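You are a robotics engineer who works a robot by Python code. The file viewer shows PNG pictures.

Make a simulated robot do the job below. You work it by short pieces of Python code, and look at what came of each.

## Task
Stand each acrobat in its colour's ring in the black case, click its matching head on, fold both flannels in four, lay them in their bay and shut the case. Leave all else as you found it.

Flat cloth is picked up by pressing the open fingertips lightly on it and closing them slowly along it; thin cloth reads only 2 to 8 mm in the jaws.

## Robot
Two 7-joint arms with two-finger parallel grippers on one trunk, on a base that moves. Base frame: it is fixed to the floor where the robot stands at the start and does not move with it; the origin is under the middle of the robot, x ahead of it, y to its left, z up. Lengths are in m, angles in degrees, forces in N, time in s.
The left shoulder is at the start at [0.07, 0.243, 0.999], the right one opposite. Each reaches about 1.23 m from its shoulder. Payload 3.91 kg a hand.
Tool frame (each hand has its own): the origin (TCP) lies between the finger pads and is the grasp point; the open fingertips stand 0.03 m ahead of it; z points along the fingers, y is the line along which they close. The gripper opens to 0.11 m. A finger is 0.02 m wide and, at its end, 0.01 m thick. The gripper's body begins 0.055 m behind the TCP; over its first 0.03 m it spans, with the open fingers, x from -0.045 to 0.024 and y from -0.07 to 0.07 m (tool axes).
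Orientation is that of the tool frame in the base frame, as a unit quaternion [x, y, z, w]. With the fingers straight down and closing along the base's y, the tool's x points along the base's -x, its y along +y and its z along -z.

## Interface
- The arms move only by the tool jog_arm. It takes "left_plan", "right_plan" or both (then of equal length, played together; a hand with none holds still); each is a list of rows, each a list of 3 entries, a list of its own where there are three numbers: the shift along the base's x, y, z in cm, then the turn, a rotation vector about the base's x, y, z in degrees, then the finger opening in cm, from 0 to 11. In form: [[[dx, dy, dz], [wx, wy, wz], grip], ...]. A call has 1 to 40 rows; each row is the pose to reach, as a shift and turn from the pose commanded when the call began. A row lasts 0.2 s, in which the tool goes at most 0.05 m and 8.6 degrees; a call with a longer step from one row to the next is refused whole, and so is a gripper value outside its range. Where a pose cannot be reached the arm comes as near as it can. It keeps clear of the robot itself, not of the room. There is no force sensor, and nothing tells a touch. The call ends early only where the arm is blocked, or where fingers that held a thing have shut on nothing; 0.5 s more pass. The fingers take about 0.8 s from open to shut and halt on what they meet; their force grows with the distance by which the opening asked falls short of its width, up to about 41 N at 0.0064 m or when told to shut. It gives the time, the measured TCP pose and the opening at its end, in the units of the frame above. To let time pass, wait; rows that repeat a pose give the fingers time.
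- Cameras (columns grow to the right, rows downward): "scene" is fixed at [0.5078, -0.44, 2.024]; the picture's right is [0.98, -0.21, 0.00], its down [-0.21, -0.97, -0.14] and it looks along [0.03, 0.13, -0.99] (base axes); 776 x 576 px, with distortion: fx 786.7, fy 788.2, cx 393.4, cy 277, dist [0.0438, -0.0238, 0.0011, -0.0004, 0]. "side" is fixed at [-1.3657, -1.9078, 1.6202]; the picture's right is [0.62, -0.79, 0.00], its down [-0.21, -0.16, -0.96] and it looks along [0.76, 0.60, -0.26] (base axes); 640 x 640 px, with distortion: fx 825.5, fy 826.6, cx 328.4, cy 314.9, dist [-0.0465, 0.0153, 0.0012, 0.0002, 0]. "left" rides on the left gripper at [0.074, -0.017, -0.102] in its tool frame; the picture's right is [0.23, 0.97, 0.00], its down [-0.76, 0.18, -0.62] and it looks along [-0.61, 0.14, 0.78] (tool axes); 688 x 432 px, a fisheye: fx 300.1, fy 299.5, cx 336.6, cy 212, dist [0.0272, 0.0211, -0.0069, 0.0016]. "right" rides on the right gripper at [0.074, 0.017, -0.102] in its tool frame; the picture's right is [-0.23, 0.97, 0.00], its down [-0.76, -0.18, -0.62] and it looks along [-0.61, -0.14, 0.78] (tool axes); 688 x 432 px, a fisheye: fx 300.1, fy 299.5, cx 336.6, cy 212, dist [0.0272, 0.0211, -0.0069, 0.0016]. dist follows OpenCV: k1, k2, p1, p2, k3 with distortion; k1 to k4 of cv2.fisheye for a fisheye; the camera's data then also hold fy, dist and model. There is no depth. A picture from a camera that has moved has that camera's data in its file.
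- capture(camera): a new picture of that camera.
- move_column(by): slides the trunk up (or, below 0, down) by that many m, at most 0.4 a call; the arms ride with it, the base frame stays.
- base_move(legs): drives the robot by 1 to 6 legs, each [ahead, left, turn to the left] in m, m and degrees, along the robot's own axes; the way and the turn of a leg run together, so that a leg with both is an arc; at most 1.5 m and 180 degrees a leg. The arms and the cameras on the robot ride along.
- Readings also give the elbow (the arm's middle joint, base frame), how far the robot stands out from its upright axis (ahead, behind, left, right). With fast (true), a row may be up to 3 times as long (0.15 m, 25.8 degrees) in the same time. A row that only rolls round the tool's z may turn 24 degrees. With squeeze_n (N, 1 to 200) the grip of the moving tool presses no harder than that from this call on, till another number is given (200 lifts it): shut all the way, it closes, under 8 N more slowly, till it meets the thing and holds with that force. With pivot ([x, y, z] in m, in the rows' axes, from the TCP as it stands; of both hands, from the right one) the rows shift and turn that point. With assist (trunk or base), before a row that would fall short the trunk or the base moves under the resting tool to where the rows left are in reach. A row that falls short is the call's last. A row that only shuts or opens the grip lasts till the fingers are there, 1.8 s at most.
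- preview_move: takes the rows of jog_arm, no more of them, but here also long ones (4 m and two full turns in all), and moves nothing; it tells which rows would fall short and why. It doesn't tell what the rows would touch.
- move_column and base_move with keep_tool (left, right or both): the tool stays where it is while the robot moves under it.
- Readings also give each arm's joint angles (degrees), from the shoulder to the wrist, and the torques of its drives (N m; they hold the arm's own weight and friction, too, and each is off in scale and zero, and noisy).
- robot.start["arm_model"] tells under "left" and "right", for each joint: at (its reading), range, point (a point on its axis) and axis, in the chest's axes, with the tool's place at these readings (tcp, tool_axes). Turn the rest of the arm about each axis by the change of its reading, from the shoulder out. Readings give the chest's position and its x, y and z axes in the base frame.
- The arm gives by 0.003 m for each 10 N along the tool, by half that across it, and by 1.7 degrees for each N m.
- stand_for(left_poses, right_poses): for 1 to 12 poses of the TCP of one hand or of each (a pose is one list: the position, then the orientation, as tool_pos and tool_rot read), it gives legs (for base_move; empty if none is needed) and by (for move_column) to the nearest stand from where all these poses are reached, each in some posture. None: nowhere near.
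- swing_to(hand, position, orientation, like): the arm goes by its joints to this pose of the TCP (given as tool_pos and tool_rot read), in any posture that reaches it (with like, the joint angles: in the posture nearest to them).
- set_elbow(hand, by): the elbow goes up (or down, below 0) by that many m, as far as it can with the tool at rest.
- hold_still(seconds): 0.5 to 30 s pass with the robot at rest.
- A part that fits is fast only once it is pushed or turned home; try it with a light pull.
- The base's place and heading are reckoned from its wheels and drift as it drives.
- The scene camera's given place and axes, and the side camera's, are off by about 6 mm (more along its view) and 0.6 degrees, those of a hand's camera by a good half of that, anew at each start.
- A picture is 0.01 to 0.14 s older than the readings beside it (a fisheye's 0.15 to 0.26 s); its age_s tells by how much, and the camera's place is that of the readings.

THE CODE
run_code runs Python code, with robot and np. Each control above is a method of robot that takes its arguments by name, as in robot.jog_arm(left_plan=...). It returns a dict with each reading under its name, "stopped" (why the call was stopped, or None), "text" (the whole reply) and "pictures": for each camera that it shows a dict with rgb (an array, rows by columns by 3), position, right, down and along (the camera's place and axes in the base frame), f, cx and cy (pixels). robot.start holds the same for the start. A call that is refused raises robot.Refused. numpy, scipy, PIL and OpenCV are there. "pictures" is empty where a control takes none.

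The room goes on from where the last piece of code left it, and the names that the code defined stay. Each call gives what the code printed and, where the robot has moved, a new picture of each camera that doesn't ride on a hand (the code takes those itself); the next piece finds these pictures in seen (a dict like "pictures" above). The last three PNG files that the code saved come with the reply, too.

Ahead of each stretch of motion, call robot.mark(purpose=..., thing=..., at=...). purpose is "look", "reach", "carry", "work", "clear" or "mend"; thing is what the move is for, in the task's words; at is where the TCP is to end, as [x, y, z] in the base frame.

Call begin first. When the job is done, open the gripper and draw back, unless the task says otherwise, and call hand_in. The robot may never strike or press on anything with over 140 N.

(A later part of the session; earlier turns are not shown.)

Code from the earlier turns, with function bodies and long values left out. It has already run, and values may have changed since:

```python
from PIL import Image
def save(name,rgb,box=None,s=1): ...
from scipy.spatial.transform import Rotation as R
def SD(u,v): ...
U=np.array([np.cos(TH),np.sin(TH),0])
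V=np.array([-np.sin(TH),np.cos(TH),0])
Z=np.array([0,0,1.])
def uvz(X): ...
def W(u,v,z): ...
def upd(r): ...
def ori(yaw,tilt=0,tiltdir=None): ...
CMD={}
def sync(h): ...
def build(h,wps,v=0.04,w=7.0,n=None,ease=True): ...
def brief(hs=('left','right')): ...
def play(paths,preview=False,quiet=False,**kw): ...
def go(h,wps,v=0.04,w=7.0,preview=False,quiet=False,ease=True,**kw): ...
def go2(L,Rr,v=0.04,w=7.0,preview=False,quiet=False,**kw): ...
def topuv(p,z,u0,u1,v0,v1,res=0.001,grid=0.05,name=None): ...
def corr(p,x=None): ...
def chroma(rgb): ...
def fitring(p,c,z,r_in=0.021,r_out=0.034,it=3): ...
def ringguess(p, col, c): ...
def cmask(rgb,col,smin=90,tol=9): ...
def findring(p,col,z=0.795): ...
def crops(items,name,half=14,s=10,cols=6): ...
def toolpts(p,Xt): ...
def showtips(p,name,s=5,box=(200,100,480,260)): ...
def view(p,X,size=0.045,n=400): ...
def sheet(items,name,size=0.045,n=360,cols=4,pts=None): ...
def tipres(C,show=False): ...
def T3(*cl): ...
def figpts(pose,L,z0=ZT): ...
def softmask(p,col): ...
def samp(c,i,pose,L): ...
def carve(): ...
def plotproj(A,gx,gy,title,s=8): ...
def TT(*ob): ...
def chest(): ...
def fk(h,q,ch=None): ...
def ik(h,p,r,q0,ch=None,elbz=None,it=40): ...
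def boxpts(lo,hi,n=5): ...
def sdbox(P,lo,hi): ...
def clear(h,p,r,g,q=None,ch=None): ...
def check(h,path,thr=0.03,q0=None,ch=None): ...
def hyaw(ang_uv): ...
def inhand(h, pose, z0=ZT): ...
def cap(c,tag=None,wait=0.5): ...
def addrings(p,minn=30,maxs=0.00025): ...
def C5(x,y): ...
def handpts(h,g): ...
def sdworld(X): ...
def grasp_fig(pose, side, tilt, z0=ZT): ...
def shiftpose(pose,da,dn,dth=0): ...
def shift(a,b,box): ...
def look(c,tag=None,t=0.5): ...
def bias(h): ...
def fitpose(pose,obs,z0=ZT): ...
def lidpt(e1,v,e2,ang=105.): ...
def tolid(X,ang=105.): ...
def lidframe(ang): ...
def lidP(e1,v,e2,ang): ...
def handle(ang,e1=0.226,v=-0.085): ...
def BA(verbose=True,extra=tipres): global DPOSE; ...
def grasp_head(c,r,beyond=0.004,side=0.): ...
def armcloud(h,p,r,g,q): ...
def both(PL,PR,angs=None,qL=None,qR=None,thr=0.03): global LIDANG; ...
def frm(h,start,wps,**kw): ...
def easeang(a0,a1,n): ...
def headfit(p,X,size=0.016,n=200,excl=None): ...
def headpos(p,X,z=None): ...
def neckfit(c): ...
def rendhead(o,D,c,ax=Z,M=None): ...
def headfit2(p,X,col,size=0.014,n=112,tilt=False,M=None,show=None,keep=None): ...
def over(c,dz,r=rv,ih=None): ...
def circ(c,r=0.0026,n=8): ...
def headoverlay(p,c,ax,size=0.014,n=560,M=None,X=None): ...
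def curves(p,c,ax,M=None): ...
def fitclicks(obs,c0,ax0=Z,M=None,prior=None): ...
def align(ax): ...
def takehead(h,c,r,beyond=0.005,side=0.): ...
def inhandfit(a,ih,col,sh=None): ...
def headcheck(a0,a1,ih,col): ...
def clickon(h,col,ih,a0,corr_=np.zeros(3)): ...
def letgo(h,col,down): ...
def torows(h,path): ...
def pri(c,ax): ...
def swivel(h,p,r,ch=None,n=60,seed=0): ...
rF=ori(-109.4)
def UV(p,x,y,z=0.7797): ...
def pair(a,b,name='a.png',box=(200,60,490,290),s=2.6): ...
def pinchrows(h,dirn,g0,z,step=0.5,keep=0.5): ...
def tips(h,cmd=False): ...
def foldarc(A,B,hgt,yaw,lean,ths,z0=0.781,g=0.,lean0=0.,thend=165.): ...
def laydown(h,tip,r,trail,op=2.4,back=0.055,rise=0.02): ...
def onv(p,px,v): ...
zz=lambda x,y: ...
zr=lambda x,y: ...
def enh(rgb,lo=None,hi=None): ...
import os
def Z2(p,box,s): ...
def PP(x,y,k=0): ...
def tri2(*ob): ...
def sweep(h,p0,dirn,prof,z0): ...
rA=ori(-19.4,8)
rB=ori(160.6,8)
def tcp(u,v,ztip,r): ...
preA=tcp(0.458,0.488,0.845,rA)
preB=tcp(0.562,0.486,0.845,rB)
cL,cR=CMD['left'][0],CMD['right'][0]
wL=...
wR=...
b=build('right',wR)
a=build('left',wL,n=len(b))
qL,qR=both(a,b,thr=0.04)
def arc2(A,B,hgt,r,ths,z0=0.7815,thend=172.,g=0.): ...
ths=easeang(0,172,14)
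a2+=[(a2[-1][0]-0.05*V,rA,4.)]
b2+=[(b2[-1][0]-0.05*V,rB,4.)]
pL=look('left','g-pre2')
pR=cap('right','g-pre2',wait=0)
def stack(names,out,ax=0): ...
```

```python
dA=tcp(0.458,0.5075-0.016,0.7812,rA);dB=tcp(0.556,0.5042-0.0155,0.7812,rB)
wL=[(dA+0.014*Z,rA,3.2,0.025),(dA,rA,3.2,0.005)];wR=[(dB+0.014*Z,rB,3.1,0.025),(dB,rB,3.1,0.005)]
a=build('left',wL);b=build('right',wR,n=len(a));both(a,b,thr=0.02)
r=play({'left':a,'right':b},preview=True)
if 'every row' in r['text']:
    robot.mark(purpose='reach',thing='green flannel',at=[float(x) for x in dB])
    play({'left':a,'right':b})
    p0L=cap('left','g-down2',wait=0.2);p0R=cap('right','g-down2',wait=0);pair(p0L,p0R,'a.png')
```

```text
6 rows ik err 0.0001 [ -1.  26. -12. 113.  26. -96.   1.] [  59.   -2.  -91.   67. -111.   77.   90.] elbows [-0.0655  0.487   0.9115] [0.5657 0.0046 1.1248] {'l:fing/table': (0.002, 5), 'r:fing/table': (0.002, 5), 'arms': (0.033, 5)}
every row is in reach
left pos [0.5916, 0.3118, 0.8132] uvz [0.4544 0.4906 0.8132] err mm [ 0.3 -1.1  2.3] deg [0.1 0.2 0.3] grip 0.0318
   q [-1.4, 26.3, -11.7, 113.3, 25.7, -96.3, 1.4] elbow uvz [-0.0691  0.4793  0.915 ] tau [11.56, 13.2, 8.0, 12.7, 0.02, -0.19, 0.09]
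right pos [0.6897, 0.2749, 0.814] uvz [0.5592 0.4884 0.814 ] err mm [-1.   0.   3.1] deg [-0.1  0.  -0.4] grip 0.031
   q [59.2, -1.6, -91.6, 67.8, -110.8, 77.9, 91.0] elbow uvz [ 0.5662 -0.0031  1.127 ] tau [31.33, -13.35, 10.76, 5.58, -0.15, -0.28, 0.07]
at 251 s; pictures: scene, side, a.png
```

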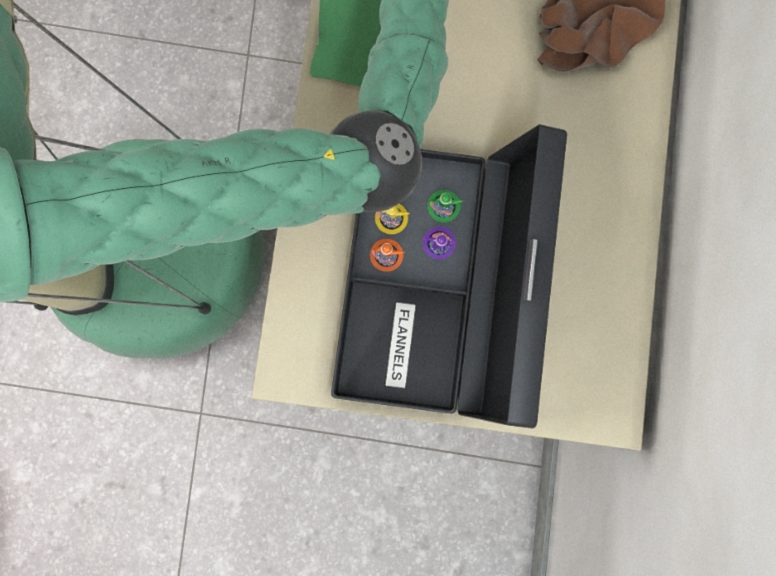

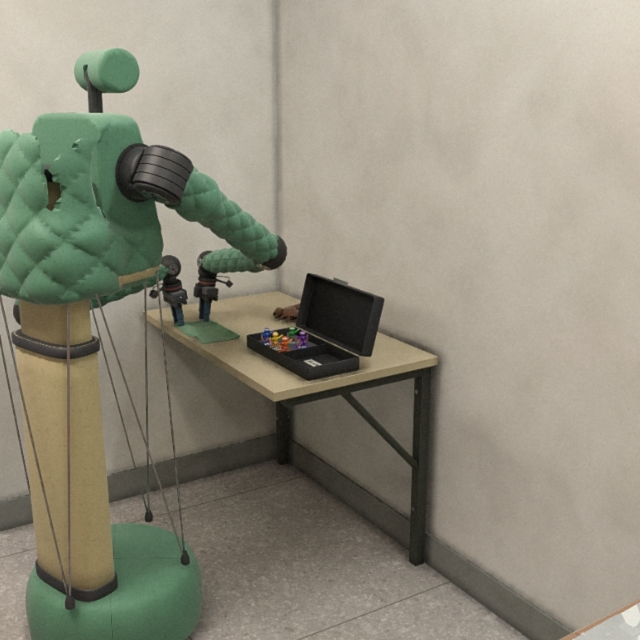

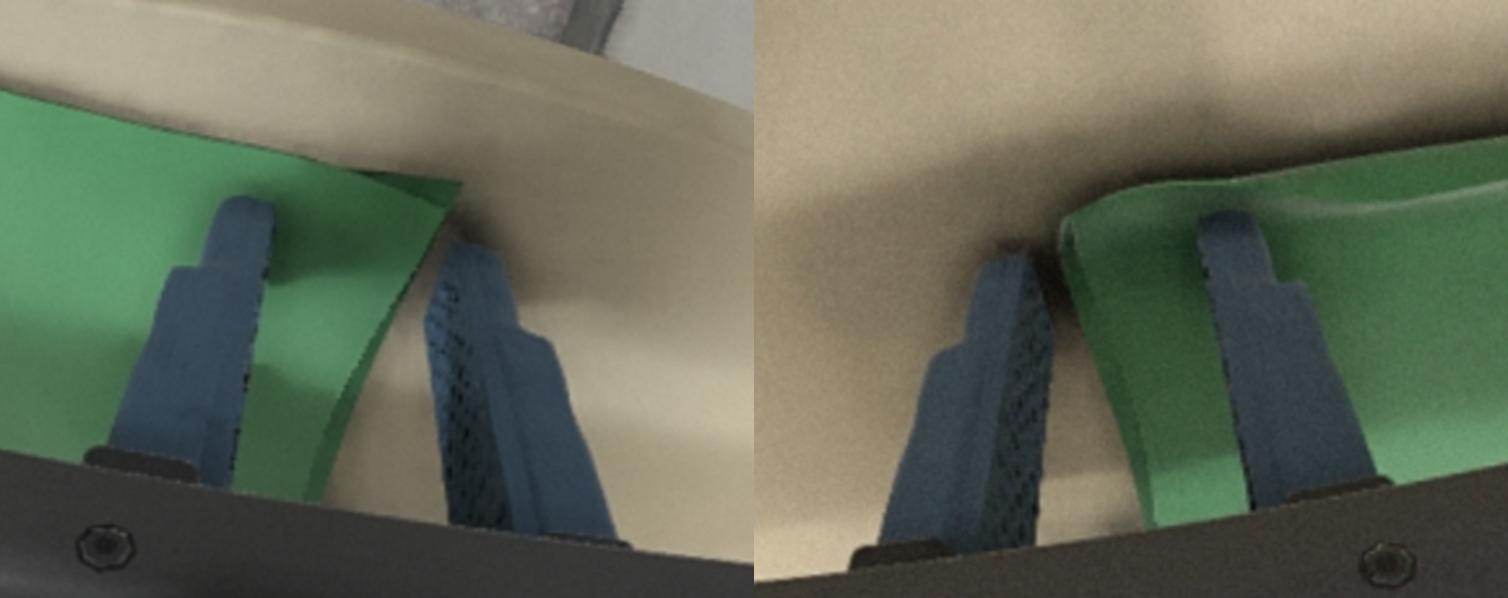

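```python
robot.mark(purpose='work',thing='green flannel',at=[float(x) for x in CMD['right'][0]-0.015*V])
r=play({'left':pinchrows('left',-V,3.2,CMD['left'][0][2],step=0.46),'right':pinchrows('right',-V,3.1,CMD['right'][0][2]+0.0006,step=0.445)})
pL=look('left','g-pinch2');pR=cap('right','g-pinch2',wait=0)
pair(pL,pR,box=(250,70,440,230),s=4)
topuv(corr(pL),0.781,0.40,0.62,0.18,0.56,res=0.0004,grid=0.02,name='b.png');topuv(corr(pR),0.781,0.40,0.62,0.18,0.56,res=0.0004,grid=0.02,name='c.png');stack(['b.png','c.png'],'d.png')
```

```text
left pos [0.587, 0.2982, 0.8132] uvz [0.4546 0.4762 0.8132] err mm [1.  0.4 2.3] deg [-0.1  0.1  0.3] grip 0.0027
   q [-1.6, 25.6, -12.5, 113.9, 25.0, -96.6, 2.3] elbow uvz [-0.0681  0.4733  0.912 ] tau [10.04, 10.22, 7.27, 13.06, 0.27, -0.18, 0.16]
right pos [0.6855, 0.2611, 0.8131] uvz [0.5599 0.474  0.8131] err mm [-0.   0.8  1.6] deg [ 0.   0.  -0.3] grip 0.0
   q [59.1, 0.2, -91.7, 70.1, -111.0, 77.8, 91.5] elbow uvz [ 0.5724 -0.0179  1.125 ] tau [30.72, -10.41, 11.79, 5.71, -0.12, 0.18, 0.24]
at 253 s; pictures: scene, side, a.png, d.png
```

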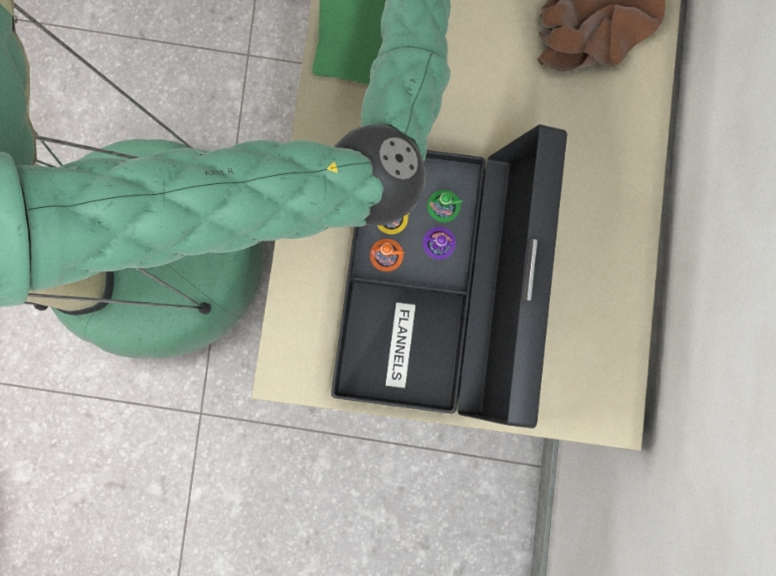

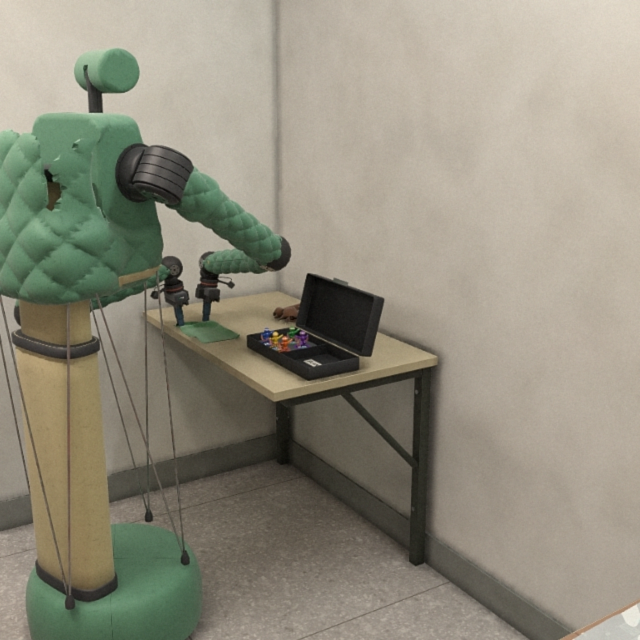

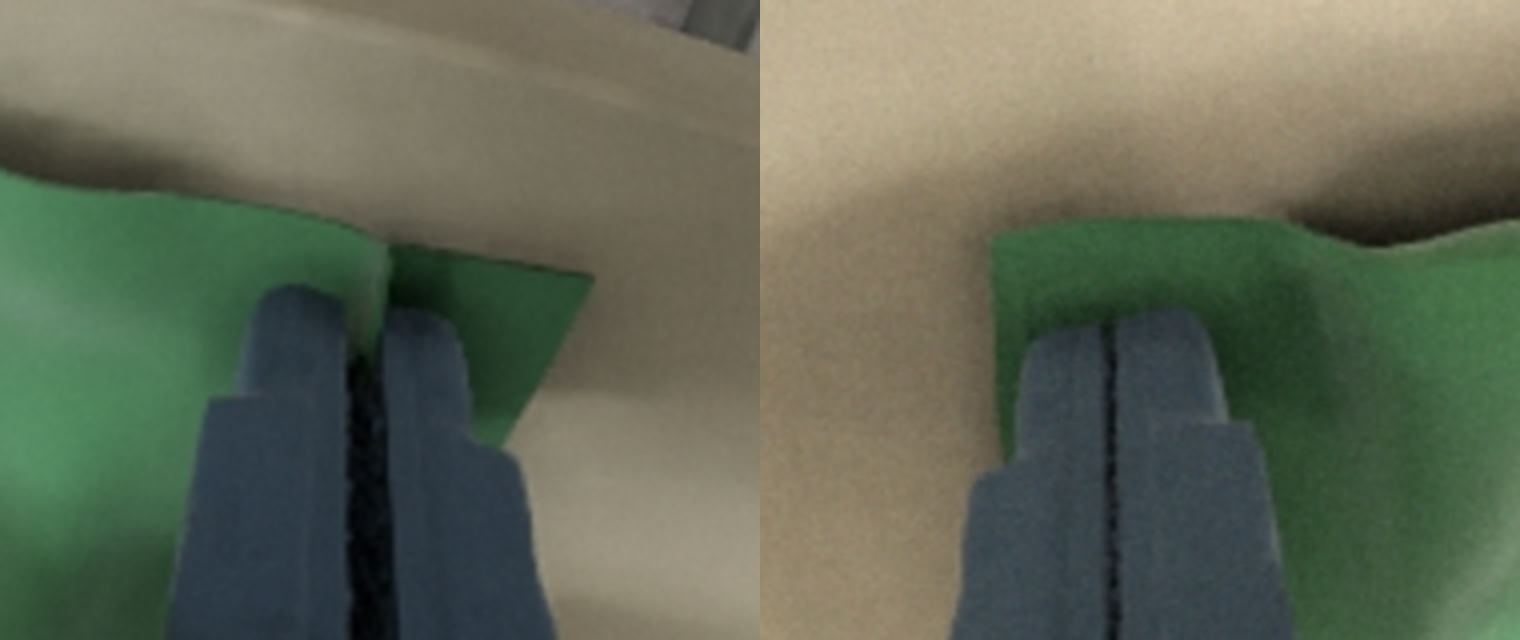

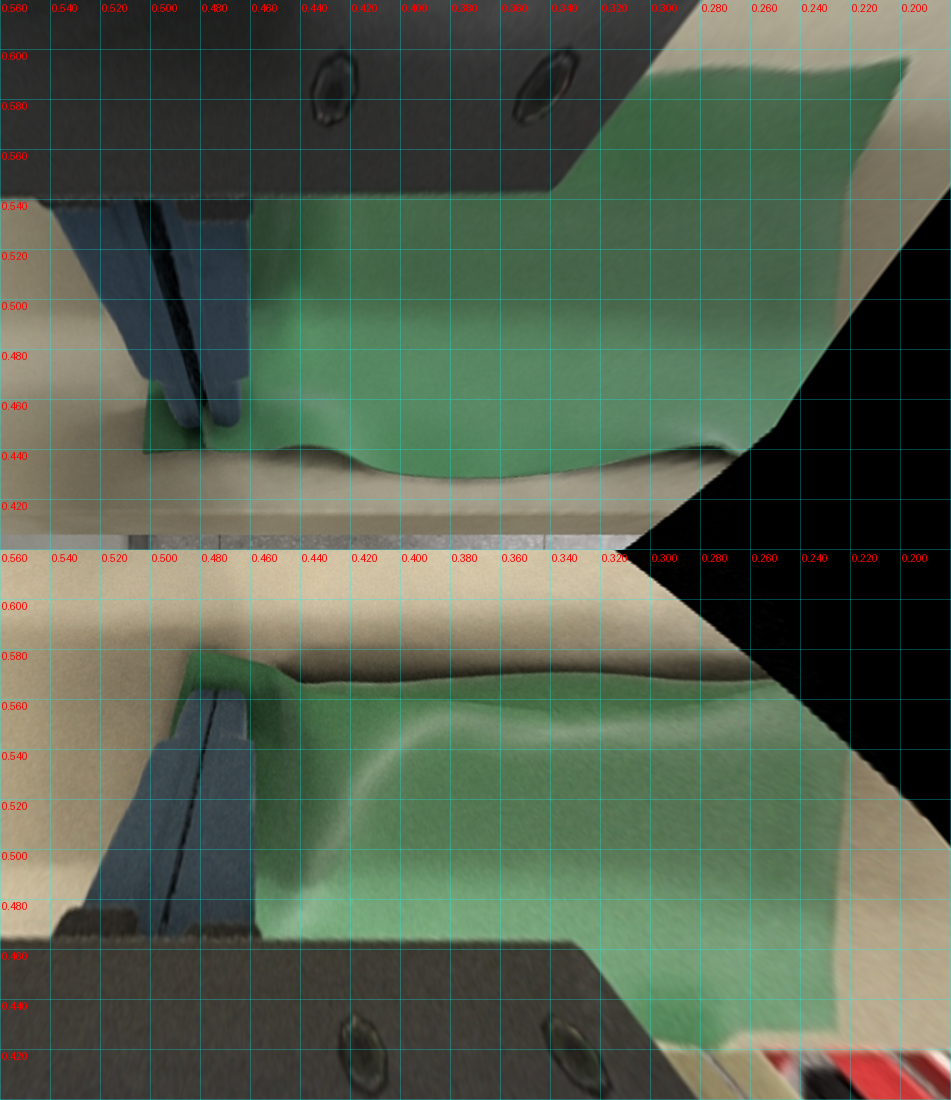

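```python
def fingerpose(face_uv,which,op,r,ztip):
    """TCP pose so that the inner tip edge of one finger is at face_uv,ztip; which: unit direction from the TCP toward this finger"""
    y=r.apply([0,1,0]);y=y if y@which>0 else -y
    return W(face_uv[0],face_uv[1],ztip)-r.apply([0,0,0.03])-y*op/200
def leanr(r,deg,toward):
    """lean so that the finger on the side `toward` goes down"""
    return R.from_rotvec(np.cross(Z,toward)*np.radians(deg))*r
t0=uvz(tips('left',True));print(t0)
vi=0.4748;zc=0.7800
r0_=ori(-19.4,0)
L=[CMD['left']]*5
for op_,tl in [(0.7,6.5),(1.4,4.5),(2.1,2.5)]:
    r_=ori(-19.4,tl);L.append((fingerpose((0.458,vi),-V,op_,r_,0.7805+0.01*np.sin(np.radians(tl))),r_,op_))
vo=vi+0.021
for op_,ln in [(2.1,6),(2.7,7),(3.3,6),(3.9,4),(3.9,0.8),(3.9,0.8)]:
    r_=leanr(r0_,ln,V);L.append((fingerpose((0.458,vo),V,op_,r_,0.7798+0.004*np.sin(np.radians(ln))),r_,op_))
cR=CMD['right'][0]
Rr=build('right',[(cR+0.025*Z+0.012*U,None,1.5,0.012),(W(0.612,0.478,0.865),ori(205,3),3.0),(W(0.612,0.478,0.865),rF,3.8)],n=15)
for p_,r_,g_ in L: print(np.round(uvz(p_),4),g_)
both([tuple(x) for x in L],Rr,thr=0.0)
r=play({'left':[tuple(x) for x in L],'right':Rr},preview=True)
print(np.round(leanr(r0_,6,V).apply([0,1,0]),3),V)
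```

```text
[0.458  0.4755 0.7812]
[0.4538 0.4755 0.8109] 0
[0.4538 0.4755 0.8109] 0
[0.4538 0.4755 0.8109] 0
[0.4538 0.4755 0.8109] 0
[0.4538 0.4755 0.8109] 0
[0.4546 0.4783 0.8114] 0.7
[0.4556 0.4818 0.8112] 1.4
[0.4567 0.4853 0.8109] 2.1
[0.458  0.4885 0.8112] 2.1
[0.458  0.4861 0.8117] 2.7
[0.458  0.4825 0.8118] 3.3
[0.458  0.4784 0.8114] 3.9
[0.458  0.4767 0.8101] 3.9
[0.458  0.4767 0.8101] 3.9
15 rows ik err 0.0002 [   2.   25.  -15.  110.   26. -104.    3.] [  69.    0. -100.   71. -107.   74.    4.] elbows [-0.0342  0.4847  0.9088] [ 0.609  -0.0003  1.2028] {'arms': (0.034, 8)}
every row is in reach
[ 0.33   0.938 -0.105] [0.3322 0.9432 0.    ]
at 253 s; pictures: scene, side
```

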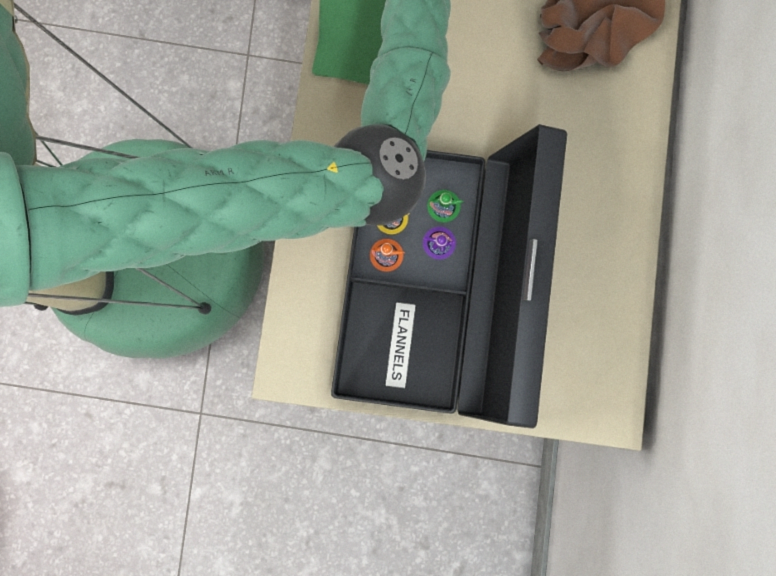

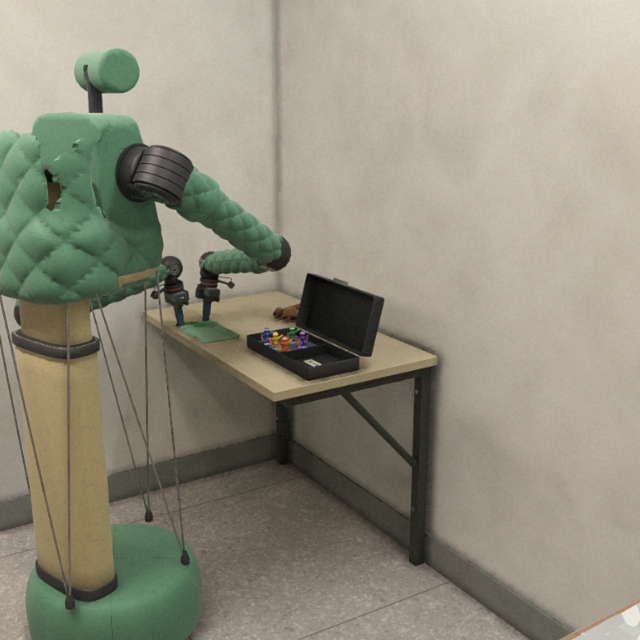

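```python
robot.mark(purpose='mend',thing='green flannel',at=[float(x) for x in L[-1][0]])
play({'left':[tuple(x) for x in L],'right':Rr})
pL=look('left','g-re2');pR=cap('right','g-re2',wait=0)
pair(pL,pR,box=(230,50,440,230),s=3.6)
topuv(corr(pL),0.781,0.40,0.62,0.36,0.56,res=0.0004,grid=0.02,name='b.png');topuv(corr(pR),0.785,0.40,0.62,0.36,0.56,res=0.0004,grid=0.02,name='c.png');stack(['b.png','c.png'],'d.png',1)
```

```text
left pos [0.5908, 0.2973, 0.8121] uvz [0.4585 0.4767 0.8121] err mm [ 0.5 -0.2  2. ] deg [-0.1  0.1  0.3] grip 0.0389
   q [1.9, 25.4, -14.3, 111.1, 26.8, -104.5, 3.1] elbow uvz [-0.0388  0.4804  0.913 ] tau [13.83, 10.73, 7.6, 14.5, 0.08, -0.05, 0.18]
right pos [0.7362, 0.2478, 0.865] uvz [0.6121 0.4783 0.865 ] err mm [0.2 0.2 0. ] deg [-0.1  0.2 -0.3] grip 0.0381
   q [69.1, 0.3, -99.7, 71.6, -107.6, 74.6, 5.1] elbow uvz [ 0.6099 -0.0068  1.205 ] tau [34.95, -8.87, 14.38, 3.73, -0.12, -0.19, 0.17]
at 257 s; pictures: scene, side, a.png, d.png
```

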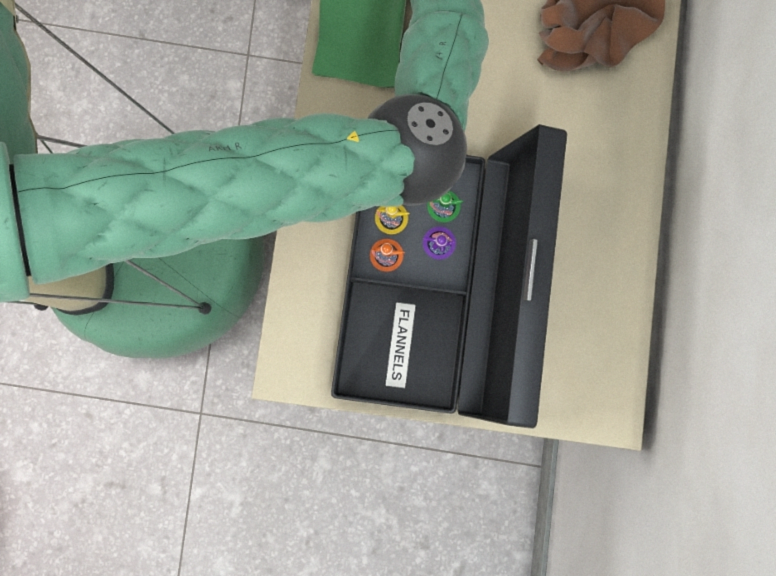

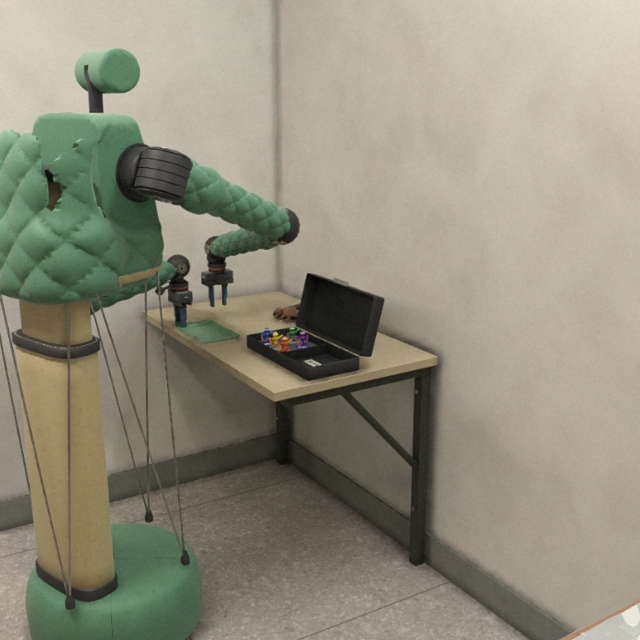

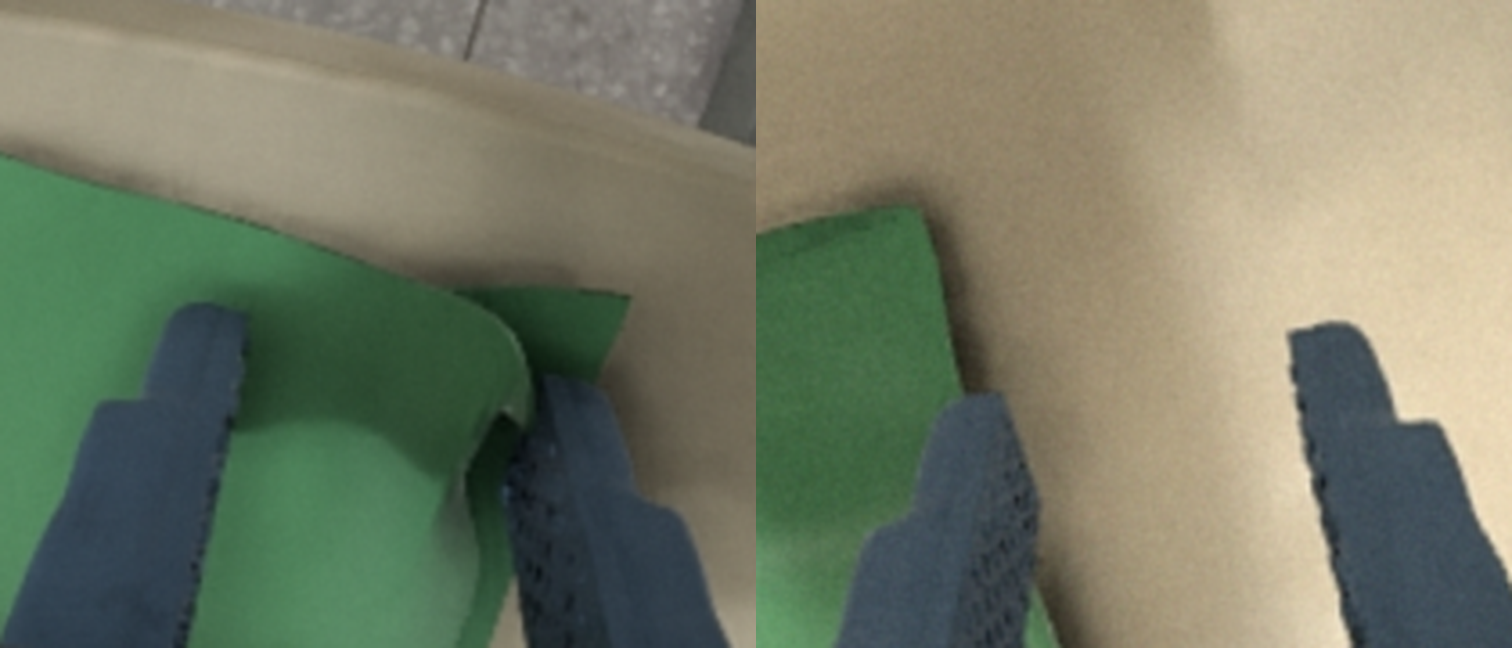

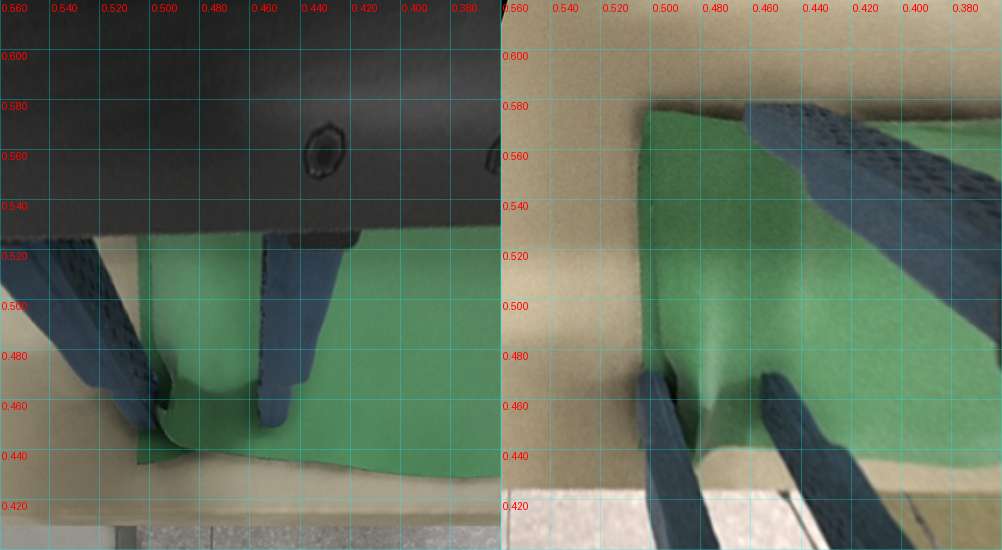

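```python
vi=vo-0.039
r15=leanr(r0_,1.5,V)
def closeL(ops,r_,z): return [(fingerpose((0.458,vi),-V,o,r_,z),r_,o) for o in ops]
play({'left':closeL([3.9,3.4,2.9,2.4],r15,0.7800)})
pL=look('left','g-re2b');pR=cap('right','g-re2b',wait=0)
Image.fromarray(np.hstack([Z2(pL,(270,90,430,220),5),Z2(pR,(80,60,240,190),5)])).save('a.png')
```

```text
left pos [0.5884, 0.2909, 0.812] uvz [0.4584 0.4698 0.812 ] err mm [0.4 0.1 2.3] deg [0.1 0.1 0.3] grip 0.0221
   q [1.8, 25.1, -14.5, 111.3, 26.7, -104.6, 3.4] elbow uvz [-0.0387  0.4772  0.911 ] tau [13.69, 11.53, 6.35, 13.15, 0.24, 0.15, 0.15]
at 259 s; pictures: scene, side, a.png
```

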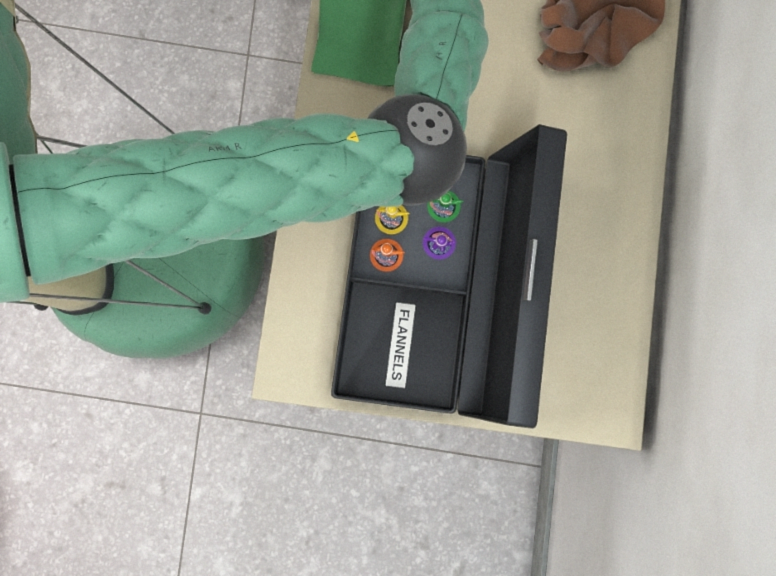

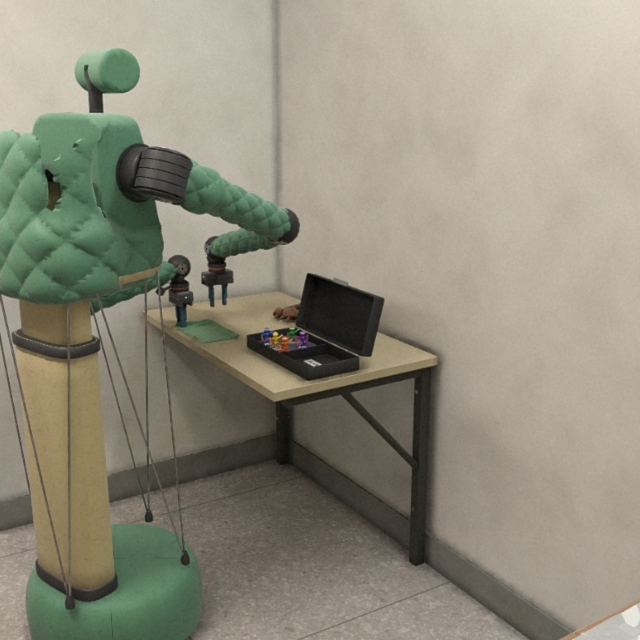

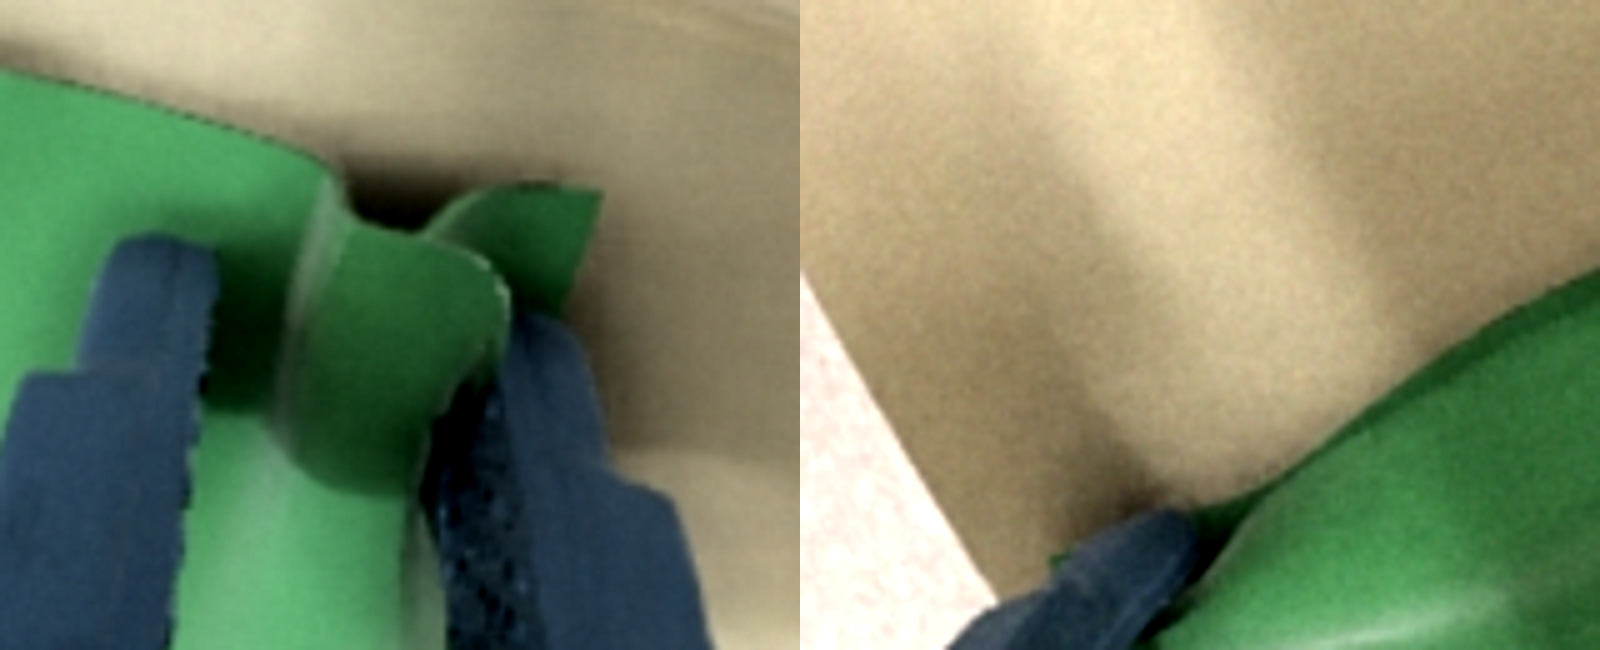

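```python
play({'left':closeL([1.9,1.4,0.9,0.45,0,0],r15,0.7802)})
pL=look('left','g-re2c');pR=cap('right','g-re2c',wait=0)
Image.fromarray(np.hstack([Z2(pL,(270,90,430,220),5),Z2(pR,(80,90,240,220),5)])).save('a.png')
topuv(corr(pL),0.781,0.40,0.62,0.18,0.56,res=0.0004,grid=0.02,name='b.png');topuv(corr(pR),0.785,0.40,0.62,0.18,0.56,res=0.0004,grid=0.02,name='c.png');stack(['b.png','c.png'],'d.png',0)
```

```text
left pos [0.5847, 0.2795, 0.8127] uvz [0.4587 0.4578 0.8127] err mm [0.7 0.  2.5] deg [-0.  -0.1  0.5] grip 0.0035
   q [1.7, 24.5, -15.2, 111.9, 26.2, -104.9, 4.3] elbow uvz [-0.038   0.4722  0.909 ] tau [12.04, 9.32, 6.8, 12.74, 0.28, -0.05, 0.1]
at 261 s; pictures: scene, side, a.png, d.png
```

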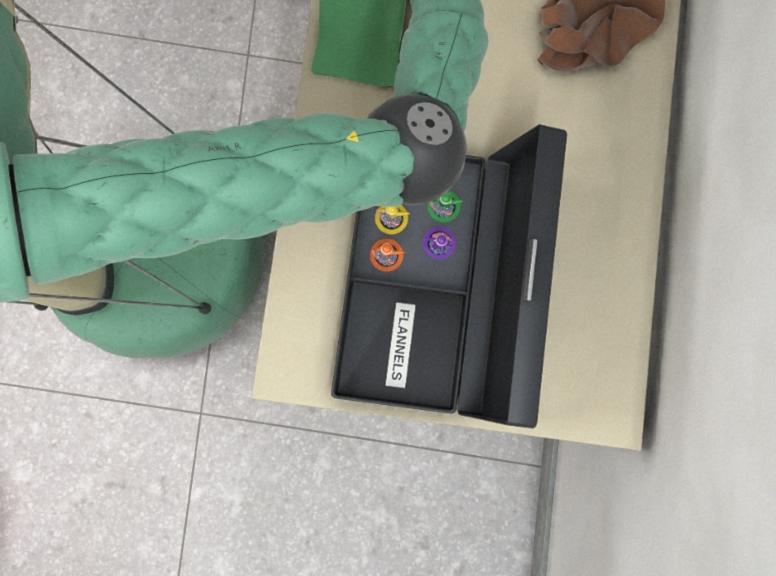

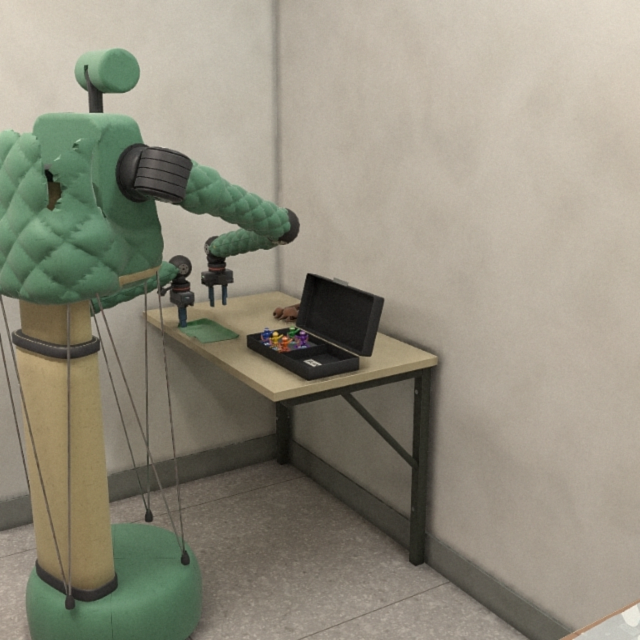

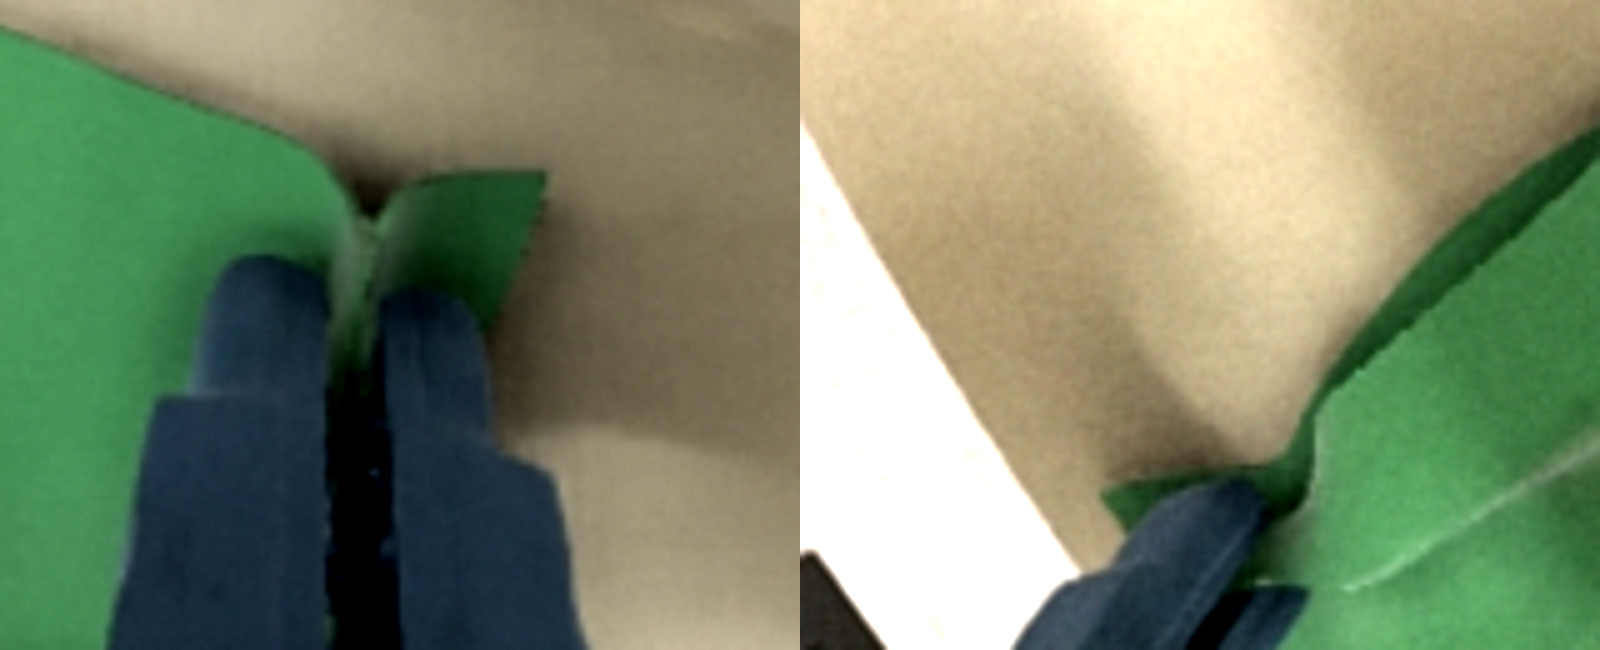

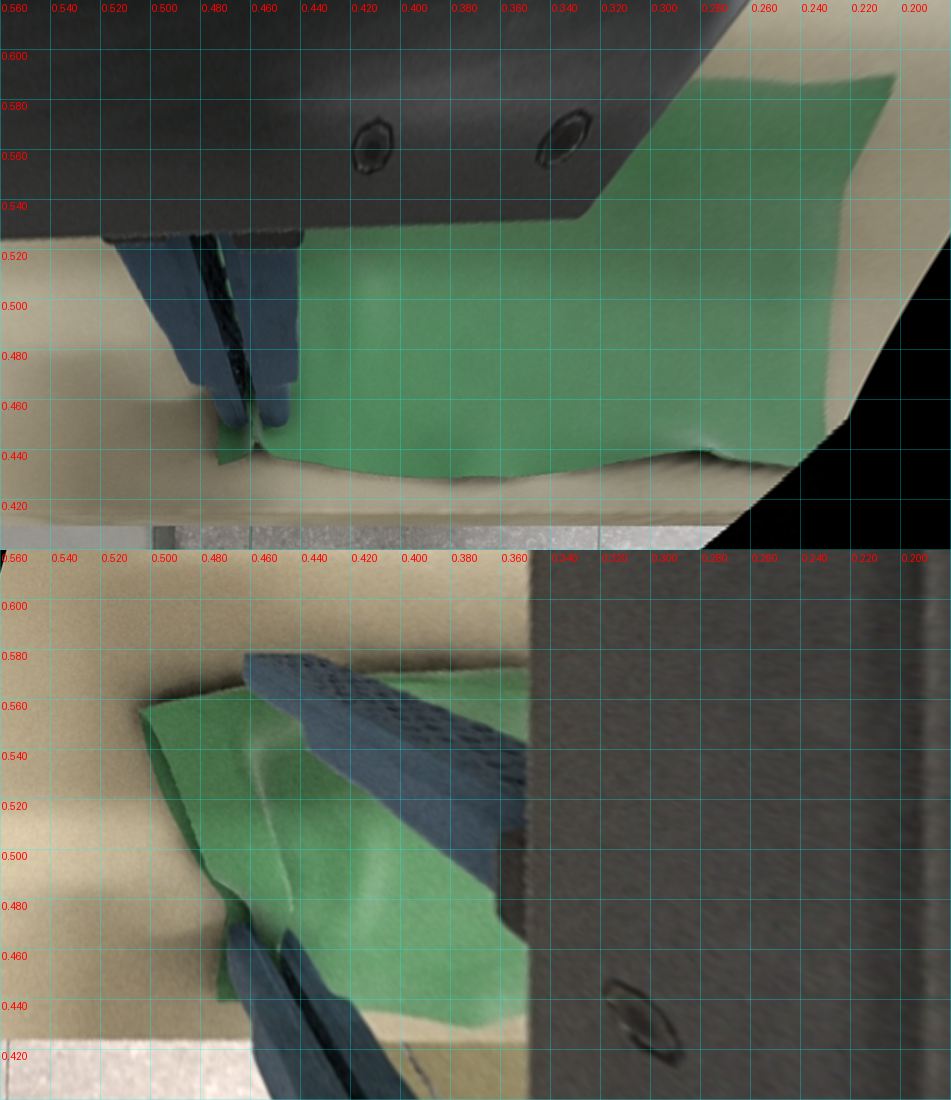

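```python
rB2=leanr(rF,8,U)
for tl in (14,18):
    rA2=ori(-19.4,tl);pA2=tcp(0.458,0.4578,0.7825+0.01*np.sin(np.radians(tl)),rA2)
    pB0=fingerpose((0.541,0.484),-U,2.8,rB2,0.7815);pB1=fingerpose((0.541,0.484),-U,0.3,rB2,0.7815)
    a=build('left',[(pA2,rA2,0)],n=8);b=build('right',[(pB0+0.03*Z+0.015*U,rB2,2.8),(pB0,rB2,2.8)],n=8)+[(pB1,rB2,0.3)]
    both(a,b,thr=0.0);play({'left':a,'right':b},preview=True)
```

```text
9 rows ik err 0.0002 [ -4.  25. -13. 116.  23. -90.   3.] [  63.   -2.  -99.   69. -104.   73.    3.] elbows [-0.0873  0.4682  0.9066] [0.5835 0.0091 1.1578] {'r:fing/table': (-0.002, 7), 'arms': (0.016, 8)}
every row is in reach
9 rows ik err 0.0001 [ -6.  25. -12. 117.  23. -86.   2.] [  63.   -2.  -99.   69. -104.   73.    3.] elbows [-0.1029  0.4635  0.9072] [0.5835 0.0091 1.1578] {'r:fing/table': (-0.002, 7), 'arms': (0.023, 8)}
every row is in reach
at 261 s; pictures: scene, side
```

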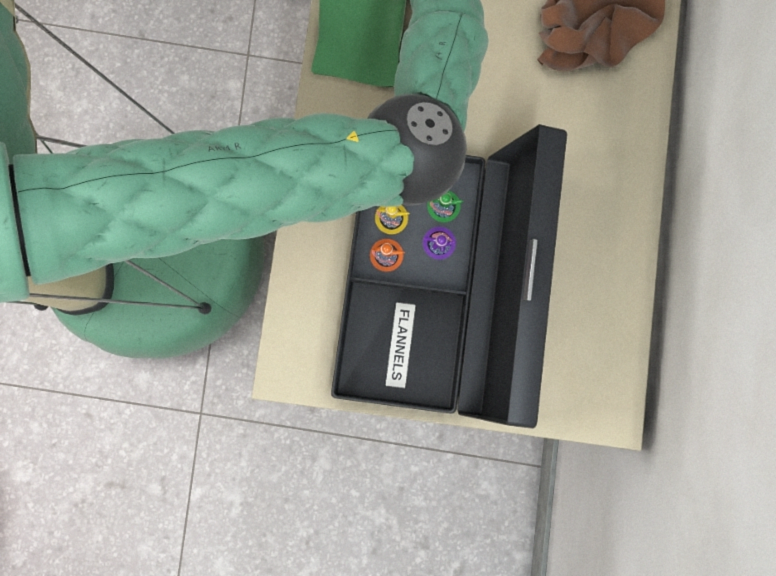

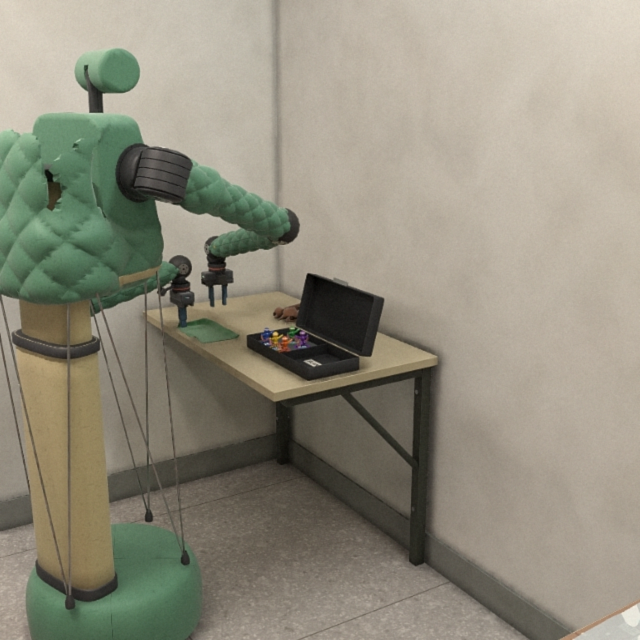

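```python
rB2=leanr(rF,5,U);tl=18
rA2=ori(-19.4,tl);pA2=tcp(0.458,0.4578,0.7825+0.01*np.sin(np.radians(tl)),rA2)
pB0=fingerpose((0.541,0.484),-U,3.0,rB2,0.7815)
a=build('left',[(pA2,rA2,0)],n=6);b=build('right',[(pB0+0.028*Z+0.010*U,rB2,3.0)],n=6)
both(a,b,thr=0.0)
robot.mark(purpose='reach',thing='green flannel',at=[float(x) for x in pB0])
play({'left':a,'right':b})
pL=look('left','g-re2d');pR=cap('right','g-re2d',wait=0)
save('a.png',pR['rgb'],(120,30,480,270),4)
topuv(corr(pR),0.787,0.40,0.62,0.36,0.56,res=0.0003,grid=0.02,name='c.png')
```

```text
6 rows ik err 0.0001 [ -6.  25. -12. 117.  23. -86.   2.] [  66.   -1.  -99.   70. -105.   74.    4.] elbows [-0.1029  0.4636  0.9073] [0.5954 0.0066 1.1777] {'arms': (0.045, 5)}
left pos [0.5756, 0.2822, 0.815] uvz [0.4492 0.4574 0.815 ] err mm [ 0.3 -0.6  0.9] deg [0.  0.5 0. ] grip 0.0035
   q [-6.4, 25.0, -11.3, 117.9, 23.0, -86.8, 2.0] elbow uvz [-0.1064  0.4555  0.908 ] tau [9.3, 11.03, 7.85, 14.99, -0.19, 0.01, 0.09]
right pos [0.6966, 0.2676, 0.8377] uvz [0.5682 0.4838 0.8377] err mm [-0.4 -0.1 -0.4] deg [-0.2 -0.  -0.3] grip 0.031
   q [66.2, -0.9, -99.4, 71.2, -105.6, 74.0, 5.3] elbow uvz [ 0.5959 -0.0001  1.179 ] tau [34.44, -11.47, 14.05, 4.89, 0.03, -0.05, 0.14]
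at 263 s; pictures: scene, side, a.png, c.png
```

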